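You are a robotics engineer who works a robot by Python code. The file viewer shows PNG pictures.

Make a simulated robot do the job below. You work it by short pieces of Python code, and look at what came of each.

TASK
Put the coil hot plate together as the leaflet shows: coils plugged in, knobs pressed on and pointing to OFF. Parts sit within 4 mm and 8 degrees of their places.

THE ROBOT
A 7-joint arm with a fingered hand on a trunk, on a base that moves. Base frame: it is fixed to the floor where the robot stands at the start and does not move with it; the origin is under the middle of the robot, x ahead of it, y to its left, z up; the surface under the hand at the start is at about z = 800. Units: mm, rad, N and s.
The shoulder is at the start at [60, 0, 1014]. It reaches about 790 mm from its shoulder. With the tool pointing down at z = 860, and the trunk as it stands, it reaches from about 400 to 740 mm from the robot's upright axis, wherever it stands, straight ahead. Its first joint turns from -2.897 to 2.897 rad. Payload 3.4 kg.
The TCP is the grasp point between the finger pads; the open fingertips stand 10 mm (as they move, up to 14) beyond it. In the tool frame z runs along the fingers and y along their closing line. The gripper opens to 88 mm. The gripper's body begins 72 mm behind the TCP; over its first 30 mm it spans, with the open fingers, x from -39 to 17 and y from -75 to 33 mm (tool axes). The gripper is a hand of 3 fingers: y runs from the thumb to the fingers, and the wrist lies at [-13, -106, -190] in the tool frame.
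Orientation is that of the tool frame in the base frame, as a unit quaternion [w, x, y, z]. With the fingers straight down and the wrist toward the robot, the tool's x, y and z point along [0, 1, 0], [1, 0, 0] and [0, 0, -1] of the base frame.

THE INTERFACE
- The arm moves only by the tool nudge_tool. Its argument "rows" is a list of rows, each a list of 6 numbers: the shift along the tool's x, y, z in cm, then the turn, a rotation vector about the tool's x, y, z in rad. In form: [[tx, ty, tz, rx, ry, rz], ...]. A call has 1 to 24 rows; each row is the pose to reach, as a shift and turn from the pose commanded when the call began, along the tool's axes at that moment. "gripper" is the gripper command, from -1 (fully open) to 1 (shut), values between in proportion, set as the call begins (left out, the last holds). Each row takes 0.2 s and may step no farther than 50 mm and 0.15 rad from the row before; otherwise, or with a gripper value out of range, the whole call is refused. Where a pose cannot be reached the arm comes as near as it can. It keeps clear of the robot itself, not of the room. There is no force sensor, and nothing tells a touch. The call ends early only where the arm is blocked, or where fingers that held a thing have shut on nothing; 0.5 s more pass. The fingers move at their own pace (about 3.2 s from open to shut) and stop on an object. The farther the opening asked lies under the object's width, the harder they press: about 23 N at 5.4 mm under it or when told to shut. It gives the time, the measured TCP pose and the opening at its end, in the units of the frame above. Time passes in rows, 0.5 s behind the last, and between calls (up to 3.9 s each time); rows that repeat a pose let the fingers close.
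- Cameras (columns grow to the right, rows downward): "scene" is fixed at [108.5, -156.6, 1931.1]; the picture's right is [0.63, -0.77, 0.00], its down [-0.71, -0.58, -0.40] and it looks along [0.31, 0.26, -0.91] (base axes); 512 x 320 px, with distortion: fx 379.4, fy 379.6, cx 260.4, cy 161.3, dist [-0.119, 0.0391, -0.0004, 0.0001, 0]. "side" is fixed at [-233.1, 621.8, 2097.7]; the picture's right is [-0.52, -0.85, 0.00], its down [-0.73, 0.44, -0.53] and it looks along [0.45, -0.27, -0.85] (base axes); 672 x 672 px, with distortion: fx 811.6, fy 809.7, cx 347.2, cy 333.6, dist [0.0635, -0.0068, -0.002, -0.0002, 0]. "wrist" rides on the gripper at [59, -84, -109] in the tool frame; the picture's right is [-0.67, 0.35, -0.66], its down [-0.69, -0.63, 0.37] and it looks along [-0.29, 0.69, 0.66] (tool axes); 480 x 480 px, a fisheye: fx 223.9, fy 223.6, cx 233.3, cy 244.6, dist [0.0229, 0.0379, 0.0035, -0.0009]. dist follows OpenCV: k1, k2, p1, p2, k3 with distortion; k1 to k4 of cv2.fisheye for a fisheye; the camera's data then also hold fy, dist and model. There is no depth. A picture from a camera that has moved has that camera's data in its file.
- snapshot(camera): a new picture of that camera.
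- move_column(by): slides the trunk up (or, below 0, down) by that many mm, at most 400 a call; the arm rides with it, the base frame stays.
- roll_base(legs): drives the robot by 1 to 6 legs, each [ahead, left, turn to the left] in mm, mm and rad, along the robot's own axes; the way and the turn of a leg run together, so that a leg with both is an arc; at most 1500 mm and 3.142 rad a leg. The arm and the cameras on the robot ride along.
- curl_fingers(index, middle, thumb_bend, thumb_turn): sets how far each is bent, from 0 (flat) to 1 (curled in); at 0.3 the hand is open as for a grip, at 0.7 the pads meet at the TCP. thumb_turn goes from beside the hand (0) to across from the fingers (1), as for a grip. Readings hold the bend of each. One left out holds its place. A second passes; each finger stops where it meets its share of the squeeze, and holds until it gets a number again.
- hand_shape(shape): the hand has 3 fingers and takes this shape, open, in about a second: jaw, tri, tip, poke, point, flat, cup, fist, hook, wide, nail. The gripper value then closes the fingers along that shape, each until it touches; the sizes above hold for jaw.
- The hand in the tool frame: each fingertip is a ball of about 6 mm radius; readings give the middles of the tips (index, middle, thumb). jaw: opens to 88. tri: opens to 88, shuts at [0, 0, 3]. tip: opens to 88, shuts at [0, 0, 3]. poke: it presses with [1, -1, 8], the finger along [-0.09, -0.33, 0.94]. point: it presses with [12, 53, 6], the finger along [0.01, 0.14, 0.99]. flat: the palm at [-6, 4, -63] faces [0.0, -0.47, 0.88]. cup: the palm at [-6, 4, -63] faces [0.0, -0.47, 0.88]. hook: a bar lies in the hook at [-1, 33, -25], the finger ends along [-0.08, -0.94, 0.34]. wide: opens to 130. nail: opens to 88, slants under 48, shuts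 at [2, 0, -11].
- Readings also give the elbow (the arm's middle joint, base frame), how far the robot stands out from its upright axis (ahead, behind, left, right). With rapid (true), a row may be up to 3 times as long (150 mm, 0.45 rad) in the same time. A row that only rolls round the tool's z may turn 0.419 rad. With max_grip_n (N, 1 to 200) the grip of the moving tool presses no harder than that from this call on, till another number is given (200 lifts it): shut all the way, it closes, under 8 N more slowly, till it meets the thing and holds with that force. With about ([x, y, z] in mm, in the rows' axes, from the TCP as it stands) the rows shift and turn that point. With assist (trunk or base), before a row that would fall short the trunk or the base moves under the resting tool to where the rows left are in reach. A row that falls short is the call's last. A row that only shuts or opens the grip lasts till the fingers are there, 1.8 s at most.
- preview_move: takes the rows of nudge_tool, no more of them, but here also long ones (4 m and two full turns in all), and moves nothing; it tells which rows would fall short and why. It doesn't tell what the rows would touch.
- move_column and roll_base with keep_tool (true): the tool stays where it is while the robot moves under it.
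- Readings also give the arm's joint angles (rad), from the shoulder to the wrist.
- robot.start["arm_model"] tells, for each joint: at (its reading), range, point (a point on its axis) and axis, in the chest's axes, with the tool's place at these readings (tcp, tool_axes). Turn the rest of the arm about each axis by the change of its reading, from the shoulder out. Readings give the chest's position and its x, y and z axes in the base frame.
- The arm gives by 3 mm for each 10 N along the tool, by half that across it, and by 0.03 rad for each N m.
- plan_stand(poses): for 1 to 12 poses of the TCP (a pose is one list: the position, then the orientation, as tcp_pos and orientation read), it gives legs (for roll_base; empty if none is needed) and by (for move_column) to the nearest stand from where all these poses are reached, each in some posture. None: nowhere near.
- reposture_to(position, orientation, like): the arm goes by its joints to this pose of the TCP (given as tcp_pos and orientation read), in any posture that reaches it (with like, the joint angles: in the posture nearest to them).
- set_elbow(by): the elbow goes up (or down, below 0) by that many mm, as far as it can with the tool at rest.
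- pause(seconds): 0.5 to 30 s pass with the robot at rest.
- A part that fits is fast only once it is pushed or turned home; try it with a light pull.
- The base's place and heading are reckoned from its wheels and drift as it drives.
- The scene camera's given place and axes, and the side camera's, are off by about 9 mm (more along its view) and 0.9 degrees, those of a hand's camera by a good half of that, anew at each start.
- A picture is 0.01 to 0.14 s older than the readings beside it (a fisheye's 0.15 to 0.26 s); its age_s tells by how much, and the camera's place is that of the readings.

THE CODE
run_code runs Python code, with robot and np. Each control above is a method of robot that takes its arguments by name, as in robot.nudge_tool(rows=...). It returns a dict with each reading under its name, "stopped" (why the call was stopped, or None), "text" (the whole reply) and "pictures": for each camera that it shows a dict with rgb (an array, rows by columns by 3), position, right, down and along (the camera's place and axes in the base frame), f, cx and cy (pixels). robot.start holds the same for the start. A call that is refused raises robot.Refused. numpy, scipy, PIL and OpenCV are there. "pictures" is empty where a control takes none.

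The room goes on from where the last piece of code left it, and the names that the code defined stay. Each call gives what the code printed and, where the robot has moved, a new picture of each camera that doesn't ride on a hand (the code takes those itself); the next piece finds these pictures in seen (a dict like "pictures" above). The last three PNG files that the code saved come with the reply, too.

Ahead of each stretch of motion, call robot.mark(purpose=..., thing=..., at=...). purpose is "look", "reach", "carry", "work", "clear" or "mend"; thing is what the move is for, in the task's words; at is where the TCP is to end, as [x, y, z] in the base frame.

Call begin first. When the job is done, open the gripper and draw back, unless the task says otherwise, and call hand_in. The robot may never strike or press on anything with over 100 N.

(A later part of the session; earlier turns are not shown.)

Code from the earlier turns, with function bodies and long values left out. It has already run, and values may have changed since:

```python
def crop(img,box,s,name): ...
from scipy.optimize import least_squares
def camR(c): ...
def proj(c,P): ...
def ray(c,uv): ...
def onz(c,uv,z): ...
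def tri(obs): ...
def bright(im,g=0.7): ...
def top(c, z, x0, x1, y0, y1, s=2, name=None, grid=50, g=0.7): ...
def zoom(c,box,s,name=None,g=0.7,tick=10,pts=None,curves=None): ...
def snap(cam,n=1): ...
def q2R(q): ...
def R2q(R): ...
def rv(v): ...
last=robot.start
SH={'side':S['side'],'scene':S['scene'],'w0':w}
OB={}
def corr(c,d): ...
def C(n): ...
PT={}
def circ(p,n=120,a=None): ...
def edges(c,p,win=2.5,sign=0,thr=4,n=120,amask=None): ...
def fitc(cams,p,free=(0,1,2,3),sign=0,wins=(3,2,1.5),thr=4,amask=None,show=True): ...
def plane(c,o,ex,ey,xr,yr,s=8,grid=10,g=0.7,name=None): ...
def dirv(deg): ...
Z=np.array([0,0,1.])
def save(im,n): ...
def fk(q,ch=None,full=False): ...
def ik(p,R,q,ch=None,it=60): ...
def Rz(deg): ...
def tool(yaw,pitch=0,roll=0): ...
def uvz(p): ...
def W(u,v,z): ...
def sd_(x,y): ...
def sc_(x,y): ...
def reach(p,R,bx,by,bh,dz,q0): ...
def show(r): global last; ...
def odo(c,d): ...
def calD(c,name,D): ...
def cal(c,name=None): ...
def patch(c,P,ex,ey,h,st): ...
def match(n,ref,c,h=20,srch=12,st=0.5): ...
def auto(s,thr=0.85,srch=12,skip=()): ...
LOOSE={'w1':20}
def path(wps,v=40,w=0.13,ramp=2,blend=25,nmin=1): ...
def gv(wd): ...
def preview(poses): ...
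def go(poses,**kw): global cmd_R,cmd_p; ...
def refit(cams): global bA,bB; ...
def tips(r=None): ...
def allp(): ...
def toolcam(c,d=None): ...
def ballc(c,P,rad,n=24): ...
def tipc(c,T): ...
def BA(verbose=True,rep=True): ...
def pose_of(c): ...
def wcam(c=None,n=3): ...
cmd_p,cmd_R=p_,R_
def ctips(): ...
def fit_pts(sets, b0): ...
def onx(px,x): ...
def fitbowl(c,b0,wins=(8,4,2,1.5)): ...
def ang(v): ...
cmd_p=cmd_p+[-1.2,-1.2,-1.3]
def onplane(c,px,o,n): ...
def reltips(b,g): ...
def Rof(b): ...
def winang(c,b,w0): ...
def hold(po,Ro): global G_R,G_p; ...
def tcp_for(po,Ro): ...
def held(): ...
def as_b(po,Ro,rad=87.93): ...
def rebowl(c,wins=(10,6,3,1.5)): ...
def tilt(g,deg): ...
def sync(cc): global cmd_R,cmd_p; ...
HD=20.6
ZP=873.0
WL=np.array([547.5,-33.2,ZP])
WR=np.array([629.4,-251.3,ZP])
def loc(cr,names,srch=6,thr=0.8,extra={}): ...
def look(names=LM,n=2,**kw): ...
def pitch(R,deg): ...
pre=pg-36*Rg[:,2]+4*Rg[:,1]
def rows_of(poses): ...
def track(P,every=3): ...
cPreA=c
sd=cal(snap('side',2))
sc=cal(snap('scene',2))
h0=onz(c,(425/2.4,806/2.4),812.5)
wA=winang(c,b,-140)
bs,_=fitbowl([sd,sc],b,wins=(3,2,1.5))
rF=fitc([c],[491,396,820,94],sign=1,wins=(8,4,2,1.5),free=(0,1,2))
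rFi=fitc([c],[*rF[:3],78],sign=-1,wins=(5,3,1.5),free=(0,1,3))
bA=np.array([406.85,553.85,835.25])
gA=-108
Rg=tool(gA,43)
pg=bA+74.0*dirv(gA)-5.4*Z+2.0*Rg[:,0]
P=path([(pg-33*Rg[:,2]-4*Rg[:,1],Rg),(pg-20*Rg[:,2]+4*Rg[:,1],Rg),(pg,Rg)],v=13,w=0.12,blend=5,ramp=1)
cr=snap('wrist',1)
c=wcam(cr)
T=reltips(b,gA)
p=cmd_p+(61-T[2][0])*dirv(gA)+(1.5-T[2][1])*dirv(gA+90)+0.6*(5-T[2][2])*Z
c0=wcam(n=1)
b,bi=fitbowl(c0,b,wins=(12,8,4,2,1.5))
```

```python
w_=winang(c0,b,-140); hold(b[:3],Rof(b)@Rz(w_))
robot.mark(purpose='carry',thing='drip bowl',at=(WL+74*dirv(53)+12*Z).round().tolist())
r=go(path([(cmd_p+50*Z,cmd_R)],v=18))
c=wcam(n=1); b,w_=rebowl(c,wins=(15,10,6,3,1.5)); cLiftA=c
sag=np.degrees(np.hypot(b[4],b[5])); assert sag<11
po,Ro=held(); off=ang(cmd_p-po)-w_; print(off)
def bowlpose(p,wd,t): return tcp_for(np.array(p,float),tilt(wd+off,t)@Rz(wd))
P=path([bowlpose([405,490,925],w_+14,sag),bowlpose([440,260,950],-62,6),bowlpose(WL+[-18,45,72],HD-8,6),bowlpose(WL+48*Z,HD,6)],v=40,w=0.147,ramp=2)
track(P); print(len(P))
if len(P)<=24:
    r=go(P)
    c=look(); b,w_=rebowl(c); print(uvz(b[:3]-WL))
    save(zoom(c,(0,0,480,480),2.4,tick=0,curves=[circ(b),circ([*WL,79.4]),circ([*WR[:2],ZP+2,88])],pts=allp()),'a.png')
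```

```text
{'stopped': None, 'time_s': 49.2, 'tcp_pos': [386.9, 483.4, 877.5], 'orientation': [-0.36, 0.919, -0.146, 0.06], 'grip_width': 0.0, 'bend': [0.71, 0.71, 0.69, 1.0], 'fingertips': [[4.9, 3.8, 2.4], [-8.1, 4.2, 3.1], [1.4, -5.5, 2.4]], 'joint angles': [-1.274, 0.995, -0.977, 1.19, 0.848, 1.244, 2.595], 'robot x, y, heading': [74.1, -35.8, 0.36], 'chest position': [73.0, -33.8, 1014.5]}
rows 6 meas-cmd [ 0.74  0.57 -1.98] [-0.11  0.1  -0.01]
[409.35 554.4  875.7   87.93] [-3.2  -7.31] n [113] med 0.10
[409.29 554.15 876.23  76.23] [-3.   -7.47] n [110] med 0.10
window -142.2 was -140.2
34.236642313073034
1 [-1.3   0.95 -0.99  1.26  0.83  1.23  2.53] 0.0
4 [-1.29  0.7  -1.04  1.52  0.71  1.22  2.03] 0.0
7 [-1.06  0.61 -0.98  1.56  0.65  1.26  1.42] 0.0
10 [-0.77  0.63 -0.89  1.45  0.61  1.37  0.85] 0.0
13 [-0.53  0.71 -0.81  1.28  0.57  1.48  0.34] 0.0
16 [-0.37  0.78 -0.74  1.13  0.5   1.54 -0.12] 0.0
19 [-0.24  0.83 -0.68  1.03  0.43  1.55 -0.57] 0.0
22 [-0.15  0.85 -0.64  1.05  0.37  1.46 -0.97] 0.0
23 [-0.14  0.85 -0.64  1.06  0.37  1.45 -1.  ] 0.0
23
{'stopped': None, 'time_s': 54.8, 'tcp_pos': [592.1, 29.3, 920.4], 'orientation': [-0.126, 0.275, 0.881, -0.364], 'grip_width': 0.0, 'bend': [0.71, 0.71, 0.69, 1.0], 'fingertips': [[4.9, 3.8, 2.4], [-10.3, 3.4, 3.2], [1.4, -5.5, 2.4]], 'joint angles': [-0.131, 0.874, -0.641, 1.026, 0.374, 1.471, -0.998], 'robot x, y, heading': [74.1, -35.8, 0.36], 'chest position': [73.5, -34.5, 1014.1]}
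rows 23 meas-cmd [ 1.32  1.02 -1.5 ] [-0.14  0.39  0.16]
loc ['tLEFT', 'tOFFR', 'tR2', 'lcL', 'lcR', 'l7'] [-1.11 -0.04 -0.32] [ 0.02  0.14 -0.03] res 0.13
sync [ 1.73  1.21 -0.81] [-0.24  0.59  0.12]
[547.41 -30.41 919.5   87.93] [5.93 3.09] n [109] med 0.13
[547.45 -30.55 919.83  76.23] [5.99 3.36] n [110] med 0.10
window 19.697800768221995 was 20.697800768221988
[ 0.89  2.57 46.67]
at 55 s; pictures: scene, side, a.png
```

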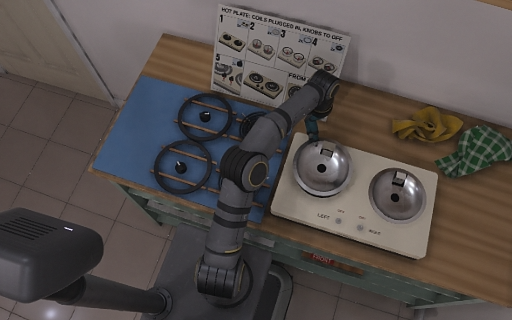

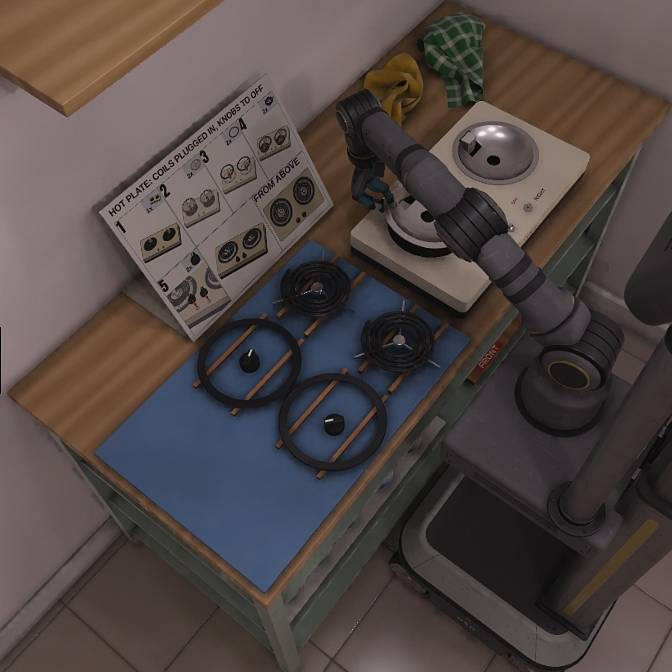

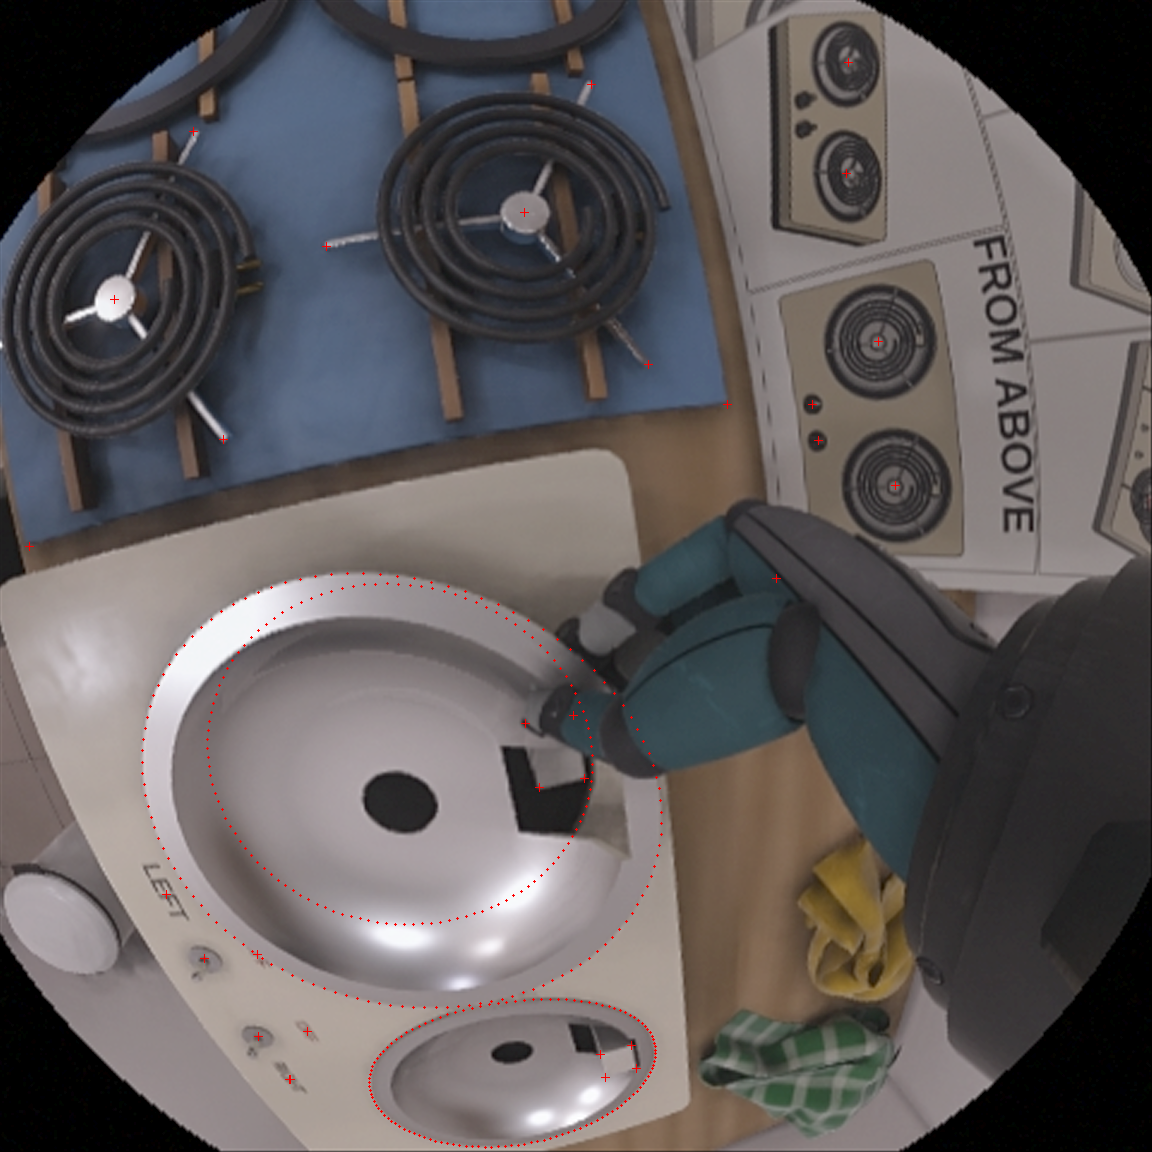

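```python
SH['w6']=c['raw']
po,Ro=held(); g2=ang(cmd_p-po); print([Ro.T@(t-po) for t in ctips()],g2)
pe,Re=tcp_for(WL+11.3*Z+1.2*dirv(g2),tilt(g2,5.5)@Rz(HD))
robot.mark(purpose='carry',thing='drip bowl',at=pe.round().tolist())
r=go(path([(pe+22*Z,Re),(pe,Re)],v=10,w=0.05,blend=6))
c=look(); b,w_=rebowl(c); d=uvz(b[:3]-WL); print(d,[t[2]-ZP for t in ctips()]); SH['w7']=c['raw']
save(zoom(c,(0,150,340,480),3,tick=0,curves=[circ([*WL,79.4])],pts=allp()),'a.png')
if np.hypot(d[0],d[1])<3.5 and d[2]<15 and abs(w_-HD)<2.5:
    out=dirv(ang(cmd_R[:,1])); hz=8.5-min(t[2]-ZP for t in ctips()[:2])
    p0_,R0_=cmd_p.copy(),cmd_R.copy()
    robot.mark(purpose='clear',thing='drip bowl',at=(cmd_p+16*out+45*Z).round().tolist())
    P=[(p0_+4*t*out+((3.5+hz)*t*t-0.5)*Z,pitch(R0_,-10*t)) for t in (0.25,0.5,0.75,1.0)]
    p1_,R1_=P[-1]
    P+=[(p1_+a*out+h*Z,R1_) for a,h in [(3,0.5),(6,1),(9,1.5),(11,4),(12,14),(12,28),(12,38),(12,41)]]
    r=go(P,gripper=gv(28))
    c=look(); b,bi=fitbowl(c,[*WL[:2],ZP+2,88]); print(uvz(b[:3]-WL),uvz(bi[:3]-WL),winang(c,b,HD)); SH['w8']=c['raw']
    save(zoom(c,(0,0,480,480),2.4,tick=0,curves=[circ([*WL[:2],ZP+2,88])]),'b.png')
```

```text
[array([ 59.77,  45.78, -10.71]), array([ 67.68,  32.84, -12.05]), array([57.32, 39.16, -3.71])] 53.06074517724424
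{'stopped': None, 'time_s': 56.5, 'tcp_pos': [592.6, 29.5, 885.6], 'orientation': [-0.146, 0.259, 0.883, -0.363], 'grip_width': 0.0, 'bend': [0.71, 0.71, 0.69, 1.0], 'fingertips': [[4.5, 4.4, 2.9], [-10.3, 3.4, 3.2], [1.4, -5.5, 2.4]], 'joint angles': [-0.096, 0.946, -0.6, 1.014, 0.394, 1.449, -1.021], 'robot x, y, heading': [74.1, -35.8, 0.36], 'chest position': [73.5, -34.5, 1014.2]}
rows 6 meas-cmd [0.34 1.   0.74] [ 0.05 -0.17 -0.16]
loc ['tLEFT', 'tOFFL', 'tOFFR', 'lcL', 'lcR'] [-0.8  -0.43 -1.26] [ 0.    0.09 -0.07] res 0.11
sync [-0.03  0.86  1.45] [-0.01  0.04 -0.12]
[548.01 -31.33 885.72  87.93] [3.48 4.17] n [107] med 0.17
[548.23 -31.45 886.    76.23] [3.32 4.48] n [98] med 0.11
window 20.079567568502647 was 20.47956756850264
[ 1.22  1.48 12.86] [np.float64(8.468510530560934), np.float64(7.910654345727494), np.float64(15.705015640044053)]
{'stopped': None, 'time_s': 59.3, 'tcp_pos': [600.9, 41.6, 929.0], 'orientation': [-0.123, 0.27, 0.913, -0.282], 'grip_width': 28.8, 'bend': [0.57, 0.57, 0.57, 1.0], 'fingertips': [[4.8, 20.3, 2.9], [-9.2, 19.8, 2.4], [0.4, -21.5, 1.8]], 'joint angles': [-0.063, 0.808, -0.56, 1.056, 0.459, 1.426, -1.051], 'robot x, y, heading': [74.1, -35.8, 0.36], 'chest position': [73.5, -34.5, 1014.1]}
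rows 12 meas-cmd [ 0.66 -1.61 -1.9 ] [ 0.4  -0.28  0.04]
loc ['tLEFT', 'tOFFL', 'tOFFR', 'lcL', 'l5', 'l6', 'l7'] [-0.89 -0.47  0.34] [-0.01  0.06 -0.07] res 0.11
sync [ 0.27 -0.2  -2.96] [ 0.32 -0.14  0.1 ]
[547.61 -32.6  873.51  87.93] [-0.06 -0.14] n [113] med 0.10
[547.67 -32.58 873.94  76.23] [-0.16 -0.05] n [110] med 0.10
[0.31 0.52 0.51] [0.38 0.52 0.94] 16.800000000000004
at 59 s; pictures: scene, side, a.png, b.png
```

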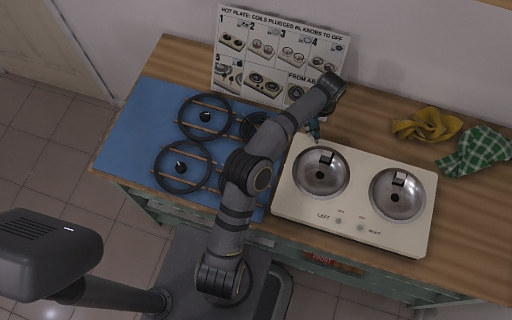

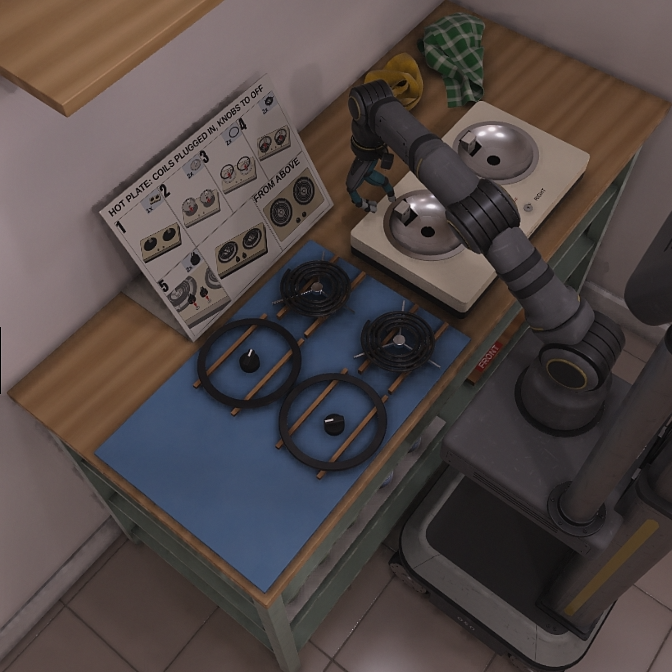

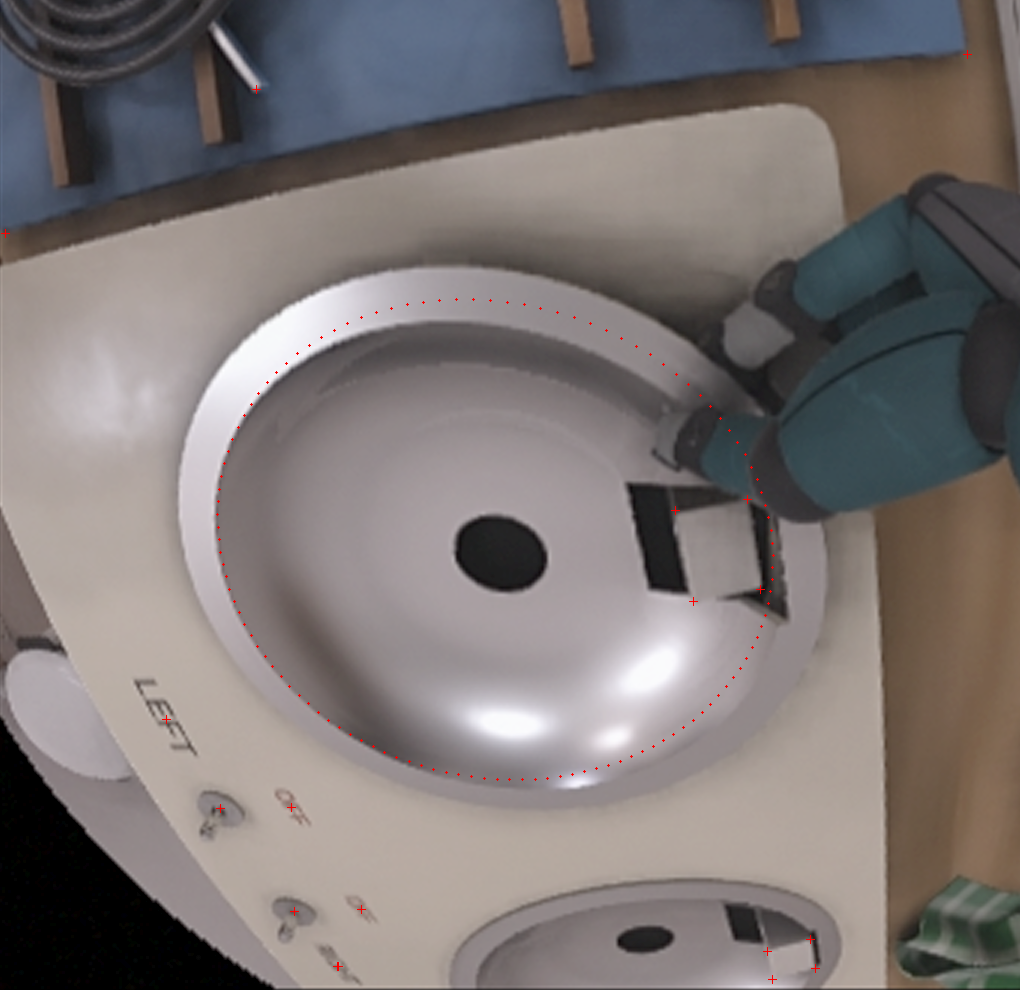

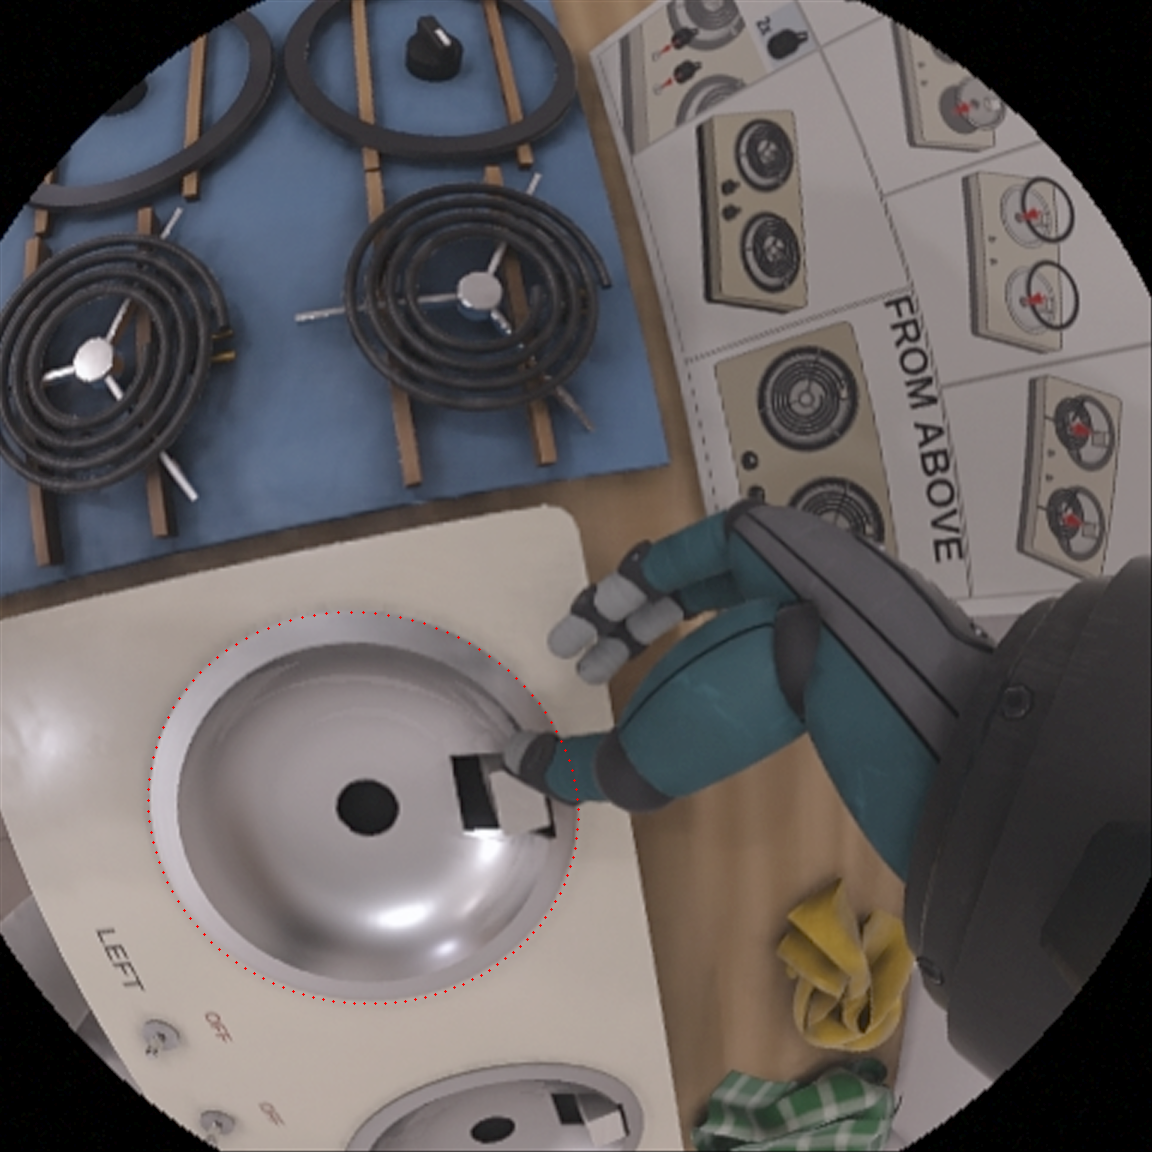

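```python
cL8=c
k=[onz(c,(451/2.4,756/2.4),b[2]-22.5)-b[:3],onz(c,(463/2.4,830/2.4),b[2]-22.5)-b[:3]]; print(k,ang(k[0]+k[1]))
ex=PT['lTR']-PT['lTL'];ey=PT['lTR']-PT['lBR'];ex/=np.linalg.norm(ex);ey/=np.linalg.norm(ey)
save(np.hstack([plane(c,PT['l4'],ex,ey,(-160,60),(-50,50),5,grid=0)]),'a.png')
save(plane(C('w6'),PT['lcL'],ex,ey,(-190,110),(-60,50),5,grid=0),'b.png')
save(zoom(c,(0,0,280,240),5,tick=20,g=0.5),'c.png')
```

```text
[array([ 33.73,  29.03, -22.5 ]), array([ 43.26,  -5.91, -22.5 ])] 16.716508020987668
at 59 s; pictures: a.png, b.png, c.png
```

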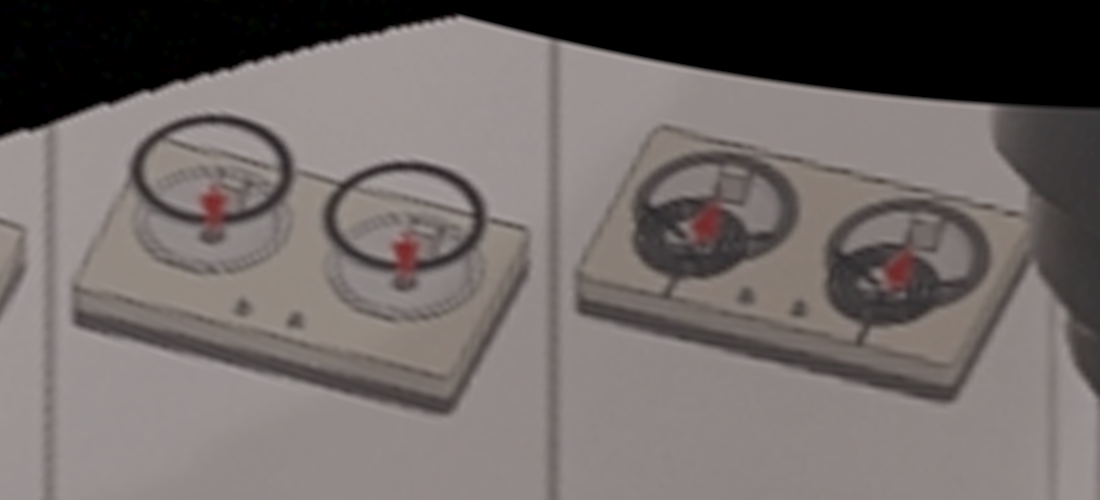

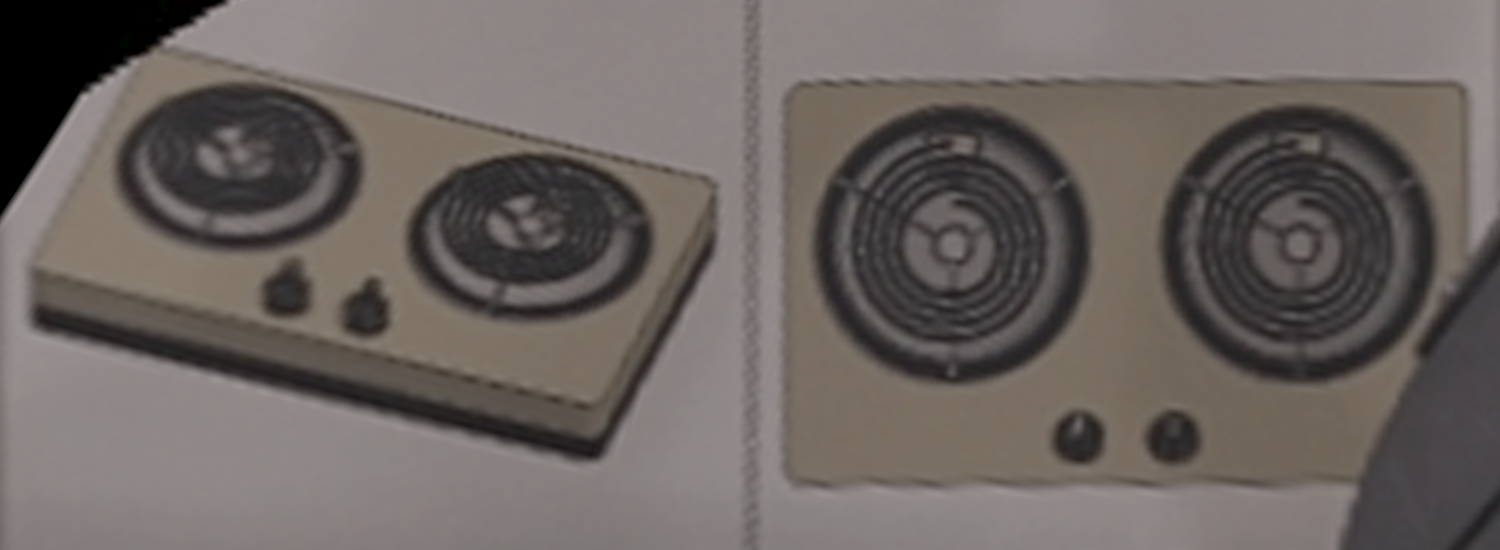

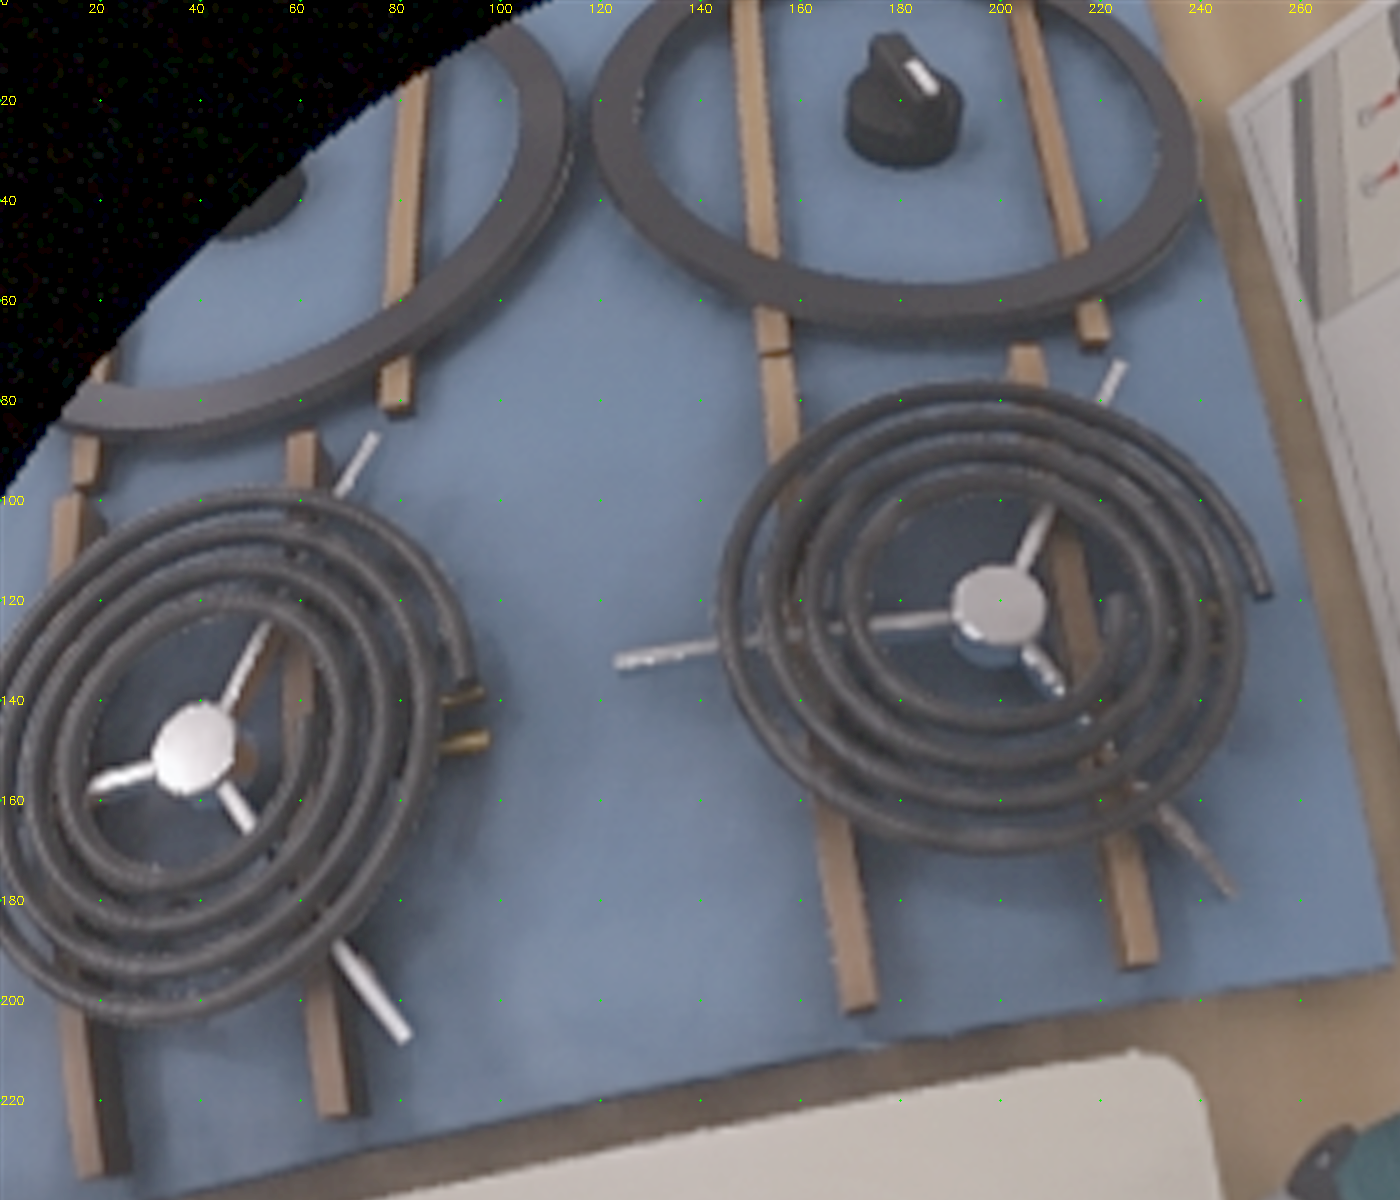

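```python
SH['w9']=cPreA['raw']; LOOSE.update(w8=3,w7=2)
for s in ['w6','w7','w8','w9']: auto(s,0.85,5,skip=['tRIGHT','matBL','matFL','shL','shR','lkL','lkR','matFR'])
OB['w8'].update(hubN=(39.0,149.7),hubF=(199.9,121.1),Nl=(75.3,86.3),Nr=(81.4,208.4),Fl=(224.4,72.2),Fr=(247.2,178.6),Ff=(122.8,132.1))
OB['w9'].update(hubN=(414.1,87.8),Ff=(357,38.4),Nr=(395.9,29.3),Nl=(380.9,115.4),matBL=(54.8,383.5),matFL=(324,414.5),lBL=(86,133))
BA(['hubN','hubF','Nf','Nl','Nr','Ff','Fl','Fr','tLEFT','matBR'])
def fitring(cams,x0,free=(0,1,2,3,4,5,6),wins=(3,2,1.5),thr=3,show=True):
    # x: cx,cy,ztop,Ro,Ri,h_out,h_in,tx,ty
    x=np.array(list(x0)+[0,0],float)[:9]; free=list(free)
    def cir(x,k):
        n=rv([x[8],-x[7],0])[:,2]; rad,dz=[(x[3],0),(x[3],x[5]),(x[4],0),(x[4],x[6])][k]; return np.array([*(x[:3]-dz*n),rad,x[7],x[8]])
    for win in wins:
        E=[]
        for cc in cams:
            d=rv([x[8],-x[7],0]).T@(cc['position']-x[:3])
            for k in range(4):
                rad=cir(x,k)[3]; face=lambda a:(d[0]*np.cos(np.radians(a))+d[1]*np.sin(np.radians(a)))>rad
                m=(lambda a:~face(a)) if k in(0,3) else face
                if m(np.arange(0,360,3.)).sum()<2: continue
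                a,e,n=edges(cc,cir(x,k),win,1 if k<2 else -1,thr,amask=m)
                if len(a): E.append((cc,k,a,e,n))
        def f(y):
            q=x.copy();q[free]=y
            return np.concatenate([((proj(cc,circ(cir(q,k),a=a))-e)*n).sum(1) for cc,k,a,e,n in E])
        sol=least_squares(f,x[free],loss='cauchy',f_scale=0.3,x_scale='jac'); x[free]=sol.x
    if show: print(x[:7],np.degrees(x[7:]),len(sol.fun),'med %.2f'%np.median(np.abs(sol.fun)))
    return x
xF=fitring([C(s) for s in ['side','scene','w1','w2','w6','w8','w9']],[490,395,821,93.5,78,5,3])
xN=fitring([C(s) for s in ['side','scene','w2','w6','w8','w9']],[310,327,821,93.5,78,5,3])
save(np.hstack([zoom(C('w9'),(100,40,200,150),7,g=0.4),zoom(C('w9'),(280,130,400,240),7,g=0.4)]),'a.png')
save(zoom(C('w2'),(0,280,150,370),9,g=0.45),'b.png')
```

```text
w6 {'matBR': 0.91, 'hubF': 0.91, 'lcL': 0.97, 'lcR': 0.92, 'l7': 0.98, 'tLEFT': 0.88, 'tOFFR': 0.86, 'tR2': 0.87}
w7 {'matBR': 0.88, 'hubF': 0.91, 'lcL': 0.97, 'lcR': 0.97, 'tLEFT': 0.93, 'tOFFL': 0.96, 'tOFFR': 0.86}
w8 {'matBR': 0.89, 'hubF': 0.91, 'lcL': 0.97, 'l5': 0.99, 'l6': 0.99, 'l7': 0.98, 'tLEFT': 0.93, 'tOFFL': 0.96, 'tOFFR': 0.86}
w9 {}
side 40 rms 0.27 {'matFR': [0.3, -1.0]}; scene 36 rms 0.21 {}; w0 29 rms 0.21 {'Nr': [0.9, -0.1]}; w1 22 rms 0.13 {}; side1 29 rms 0.12 {}; scene1 24 rms 0.09 {}; w2 12 rms 0.12 {}; side2 3 rms 0.28 {}; w3 6 rms 0.07 {}; w5 12 rms 0.18 {}; w6 8 rms 0.08 {}; w7 7 rms 0.11 {}; w8 15 rms 0.13 {}; w9 7 rms 0.15 {}; tips [ 0.27  0.24 -0.53 -0.21  0.41 -0.17 -0.14  0.16  0.27 -0.26 -0.04  0.16]
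side [-1.31 -0.74  7.03] [-0.05  0.15 -0.16] [2.82 2.44 2.12]
scene [ 1.9  -1.79  2.03] [ 0.73  0.11 -0.25] [2.4  2.95 1.46]
he [-1.63 -3.61 -6.74] [-0.09  0.32 -0.12] [0.24 0.29 0.47]
odo [ 1.02  1.04 -0.  ] [ 0.   -0.   -0.26] [1.03 1.38 1.  ]
w0 [ 0.2  -0.16  0.21] [-0.01  0.06  0.  ] [0.66 0.7  0.67]
w1 [ 1.04  5.17 -0.33] [ 0.71 -0.18 -0.66] [1.04 1.31 0.61]
w2 [-0.25 -0.32 -0.34] [-0.04  0.01 -0.04] [0.56 0.6  0.51]
w3 [-0.77  0.24 -0.2 ] [ 0.03  0.02 -0.02] [0.66 0.61 0.61]
w5 [-0.15  0.56 -0.12] [-0.   -0.03 -0.02] [0.63 0.65 0.51]
w6 [-0.73 -0.04 -0.1 ] [ 0.03  0.09 -0.02] [0.59 0.55 0.46]
w7 [-0.52 -0.36 -1.02] [ 0.01  0.01 -0.06] [0.71 0.69 0.48]
w8 [-1.51 -0.23  0.48] [ 0.02 -0.16 -0.03] [0.73 0.68 0.48]
w9 [-0.3  -0.17 -0.13] [-0.   -0.01  0.03] [0.63 0.58 0.49]
matBR [681.58 155.39 808.3 ] [0.74 0.56 0.84]
hubF [558.2  212.68 834.86] [0.53 0.53 0.79]
hubN [379.73 145.42 834.79] [0.48 0.48 0.75]
Nf [295.45 113.6  830.87] [0.97 0.86 2.06]
Nr [448.77  87.93 830.94] [0.54 0.54 0.82]
Nl [393.97 234.29 830.56] [0.54 0.59 0.84]
Fr [627.63 156.16 831.41] [0.77 0.6  1.2 ]
Ff [474.32 181.11 830.84] [0.52 0.53 0.79]
Fl [573.37 300.82 831.83] [0.66 0.71 1.03]
tLEFT [ 441.72 -117.66  872.83] [0.6  0.58 0.74]
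[490.13 395.06 821.48  92.67  78.27   5.2    2.22] [0. 0.] 1005 med 0.20
[310.91 327.49 821.07  93.6   78.09   2.92   0.99] [0. 0.] 714 med 0.20
at 59 s; pictures: a.png, b.png
```

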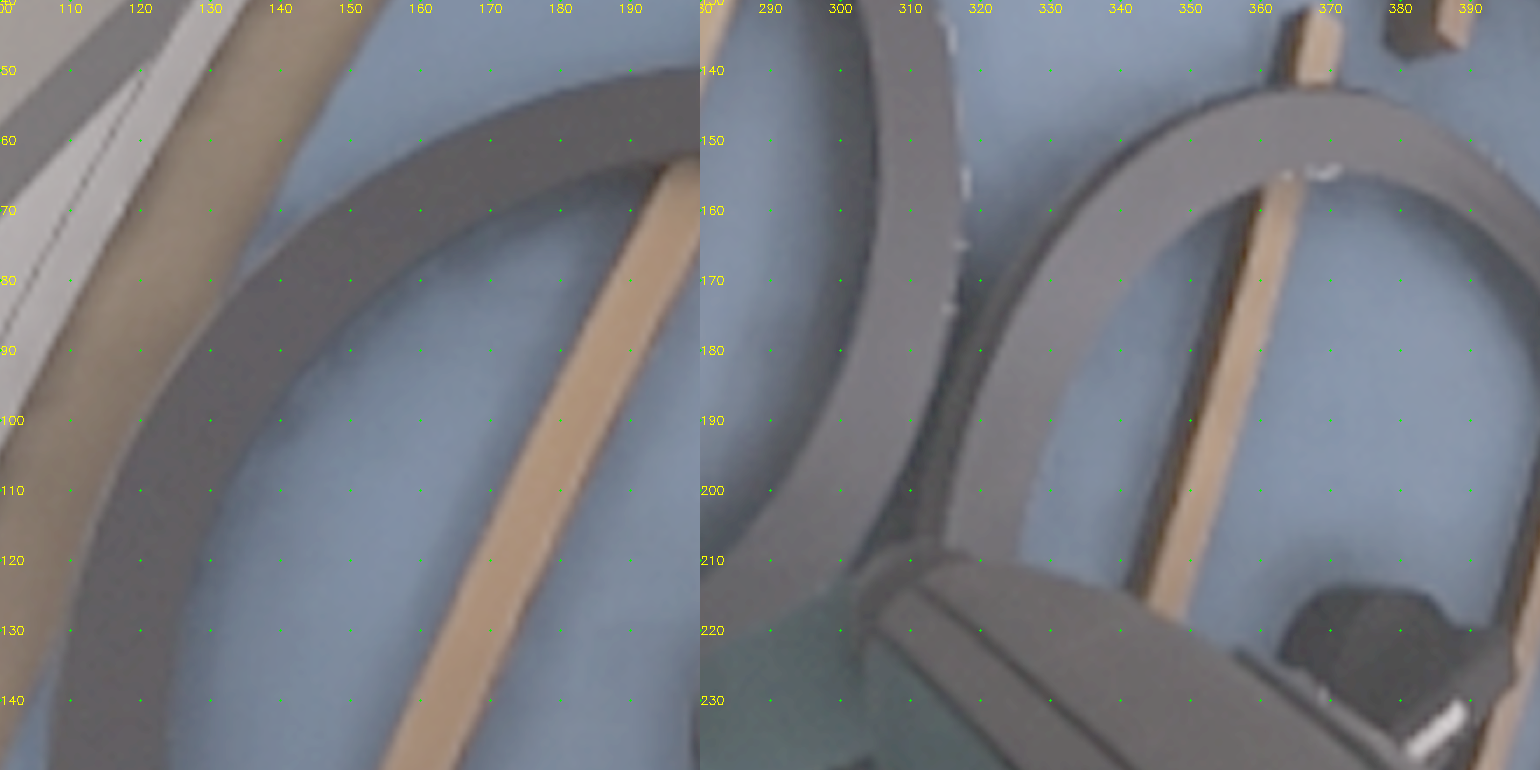

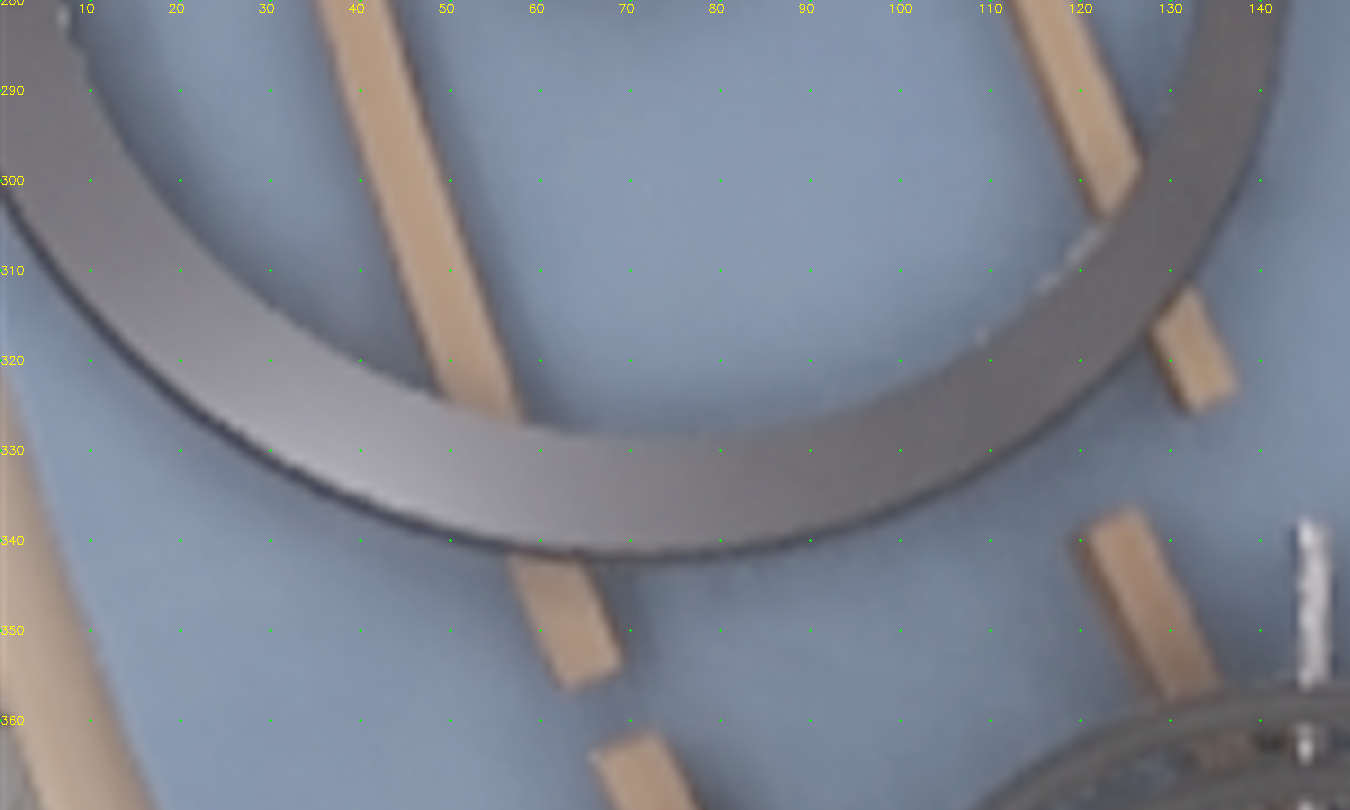

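```python
RP=[93.0,78.15,4.3,1.8]
xN=fitring([cal(seen['side']),cal(seen['scene'])],[310.9,327.5,821.4,*RP],free=(0,1))
sync(cal(cL8['raw']))
yN=38; Rg=tool(yN,2.5); pg=xN[:3]-85.2*dirv(yN)+1.3*Z+2*Rg[:,0]
robot.mark(purpose='reach',thing='trim ring',at=pg.round().tolist())
P=path([([430,170,925],tool(48,20)),(pg+[15,-10,62],tool(39,4)),(pg+24*Z,Rg)],v=40,ramp=3); track(P)
r=go(P)
cr=snap('wrist',2); sync(cal(cr)); c=wcam(cr); cPreN=c
x=fitring([c],xN,free=(0,1,2),wins=(5,3,1.5)); print(reltips(x,yN+180))
def ringc(x): return [circ([*x[:3],x[3],x[7],x[8]]),circ([*x[:3],x[4],x[7],x[8]])]
save(zoom(c,(0,0,480,480),2.4,tick=0,curves=ringc(x),pts=ctips()),'a.png')
```

```text
[310.94 327.98 821.4   93.    78.15   4.3    1.8 ] [0. 0.] 426 med 0.21
sync [ 1.03 -0.32  0.65] [-0.02 -0.07  0.07]
1 [-0.1   0.76 -0.56  1.14  0.45  1.38 -1.05] 0.0
4 [-0.37  0.42 -0.6   1.66  0.41  1.08 -0.91] 0.0
7 [-0.72  0.02 -0.59  2.12  0.17  0.73 -0.46] 0.0
10 [-0.78 -0.22 -0.24  2.47 -0.3   0.44  0.39] 0.0
13 [-0.55 -0.14  0.42  2.57 -0.99  0.36  1.55] 13.0
15 [-0.51 -0.07  0.5   2.57 -1.22  0.37  1.83] 15.7
{'stopped': None, 'time_s': 62.3, 'tcp_pos': [267.3, 261.0, 884.0], 'orientation': [-0.013, 0.426, 0.904, -0.043], 'grip_width': 28.8, 'bend': [0.57, 0.57, 0.57, 1.0], 'fingertips': [[4.8, 20.3, 2.9], [-9.2, 19.8, 2.4], [0.4, -21.5, 1.8]], 'joint angles': [-0.621, -0.218, 0.227, 2.562, -0.654, 0.38, 1.084], 'robot x, y, heading': [74.1, -35.8, 0.36], 'chest position': [73.0, -33.9, 1014.9]}
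rows 15 meas-cmd [ 24.73 -16.1   37.3 ] [-2.21  1.55  1.55]
sync [ 25.03 -15.38  36.16] [-2.25  1.71  1.63]
[309.3  329.51 819.99  93.    78.15   4.3    1.8 ] [0. 0.] 138 med 0.23
[array([54.8, 22.4, 58.1]), array([54.8, 36.4, 58.8]), array([96.2, 28. , 63. ])]
at 62 s; pictures: scene, side, a.png
```

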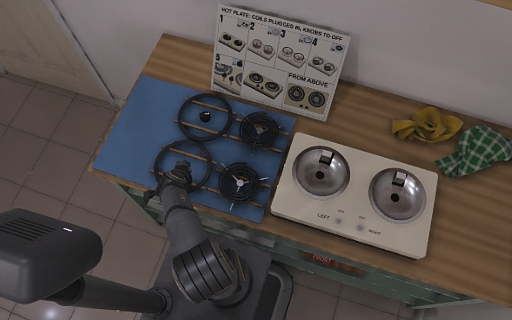

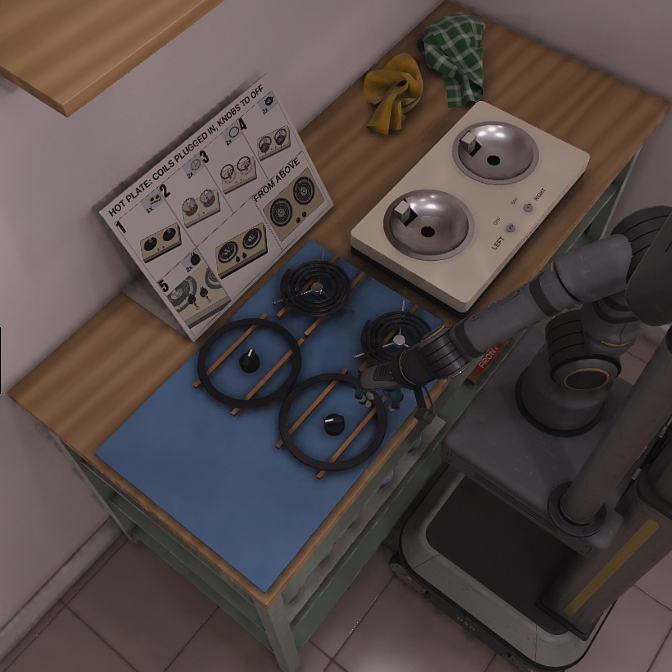

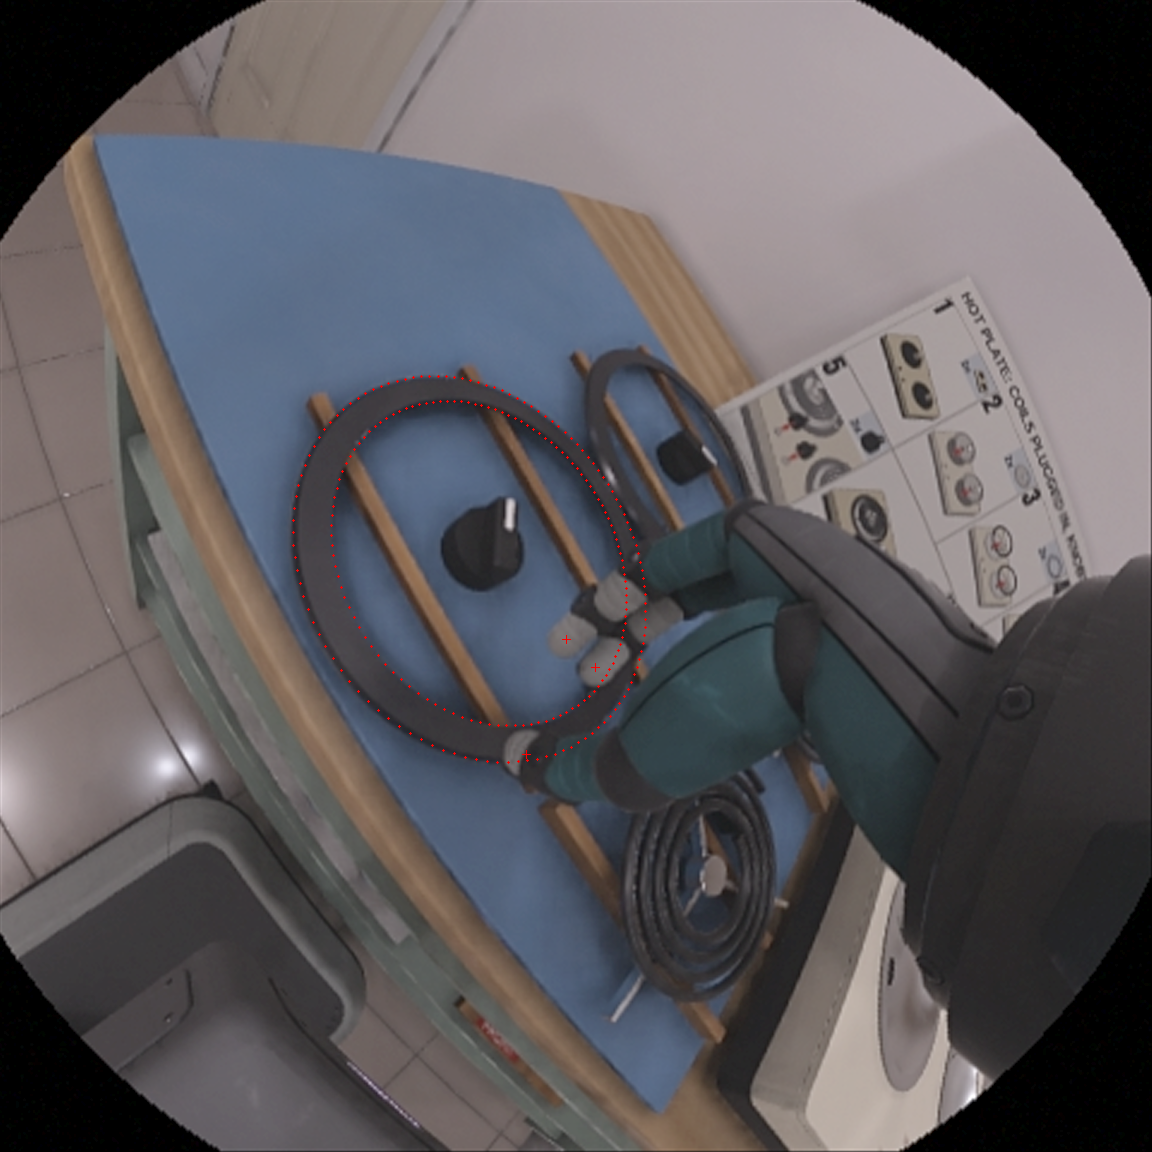

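```python
print(last['text'])
preview([(cmd_p,cmd_R)]); print(np.round(ctips(),1))
yN=10; Rg=tool(yN,2.5); pg=xN[:3]-85.2*dirv(yN)+1.3*Z+2*Rg[:,0]
P=path([(pg+[8,-10,45],tool(14,3)),(pg+22*Z,Rg)],v=25,ramp=2); track(P)
preview(P+[(pg,Rg),(pg+60*Z,Rg),(np.array([440,140,930]),tool(5,2.5)),(WR-85*dirv(0)+40*Z,tool(0,2.5)),(WR-85*dirv(0)+8*Z,tool(0,2.5))])
```

```text
time_s: 62.3
tcp_pos: [267.3, 261.0, 884.0]
orientation: [-0.013, 0.426, 0.904, -0.043]
grip_width: 28.8
shape: jaw
bend: [0.57, 0.57, 0.57, 1.0]
fingertips: [[4.8, 20.3, 2.9], [-9.2, 19.8, 2.4], [0.4, -21.5, 1.8]]
joint angles: [-0.621, -0.218, 0.227, 2.562, -0.654, 0.38, 1.084]
elbow: [107.3, -29.7, 1278.3]
out of reach, approached as far as the arm can: row 12 (row 12: joint 4 at its end (1 is at the shoulder); short by 9.0 mm and 0.017 rad)
joints allow a turn about the tool's z of: [3.316, 0.0]
trunk travel left (down, up): [-487.0, 103.0]
robot x, y, heading: [74.1, -35.8, 0.36]
stands out: [341.0, 258.0, 267.0, 264.0]
chest position: [73.0, -33.9, 1014.9]
chest axes: [[0.9362, 0.3515, 0.0007], [-0.3515, 0.9362, -0.0007], [-0.0009, 0.0004, 1.0]]
1 every row is in reach
fingertips at the last pose, as now bent (base frame): [[280.0, 279.0, 878.0], [289.0, 268.0, 878.0], [252.0, 249.0, 883.0]]
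[[279.9 278.1 878.1]
 [288.5 267.  878.8]
 [250.7 248.3 883. ]]
1 [-0.6  -0.19  0.29  2.55 -0.71  0.4   1.21] 0.0
4 [-0.58  0.02  0.54  2.4  -0.93  0.7   1.89] 0.0
7 [-0.65  0.22  0.57  2.3  -1.04  0.86  2.19] 0.0
12 every row is in reach
fingertips at the last pose, as now bent (base frame): [[563.0, -247.0, 874.0], [563.0, -261.0, 874.0], [522.0, -251.0, 877.0]]
at 62 s; pictures: scene, side
```

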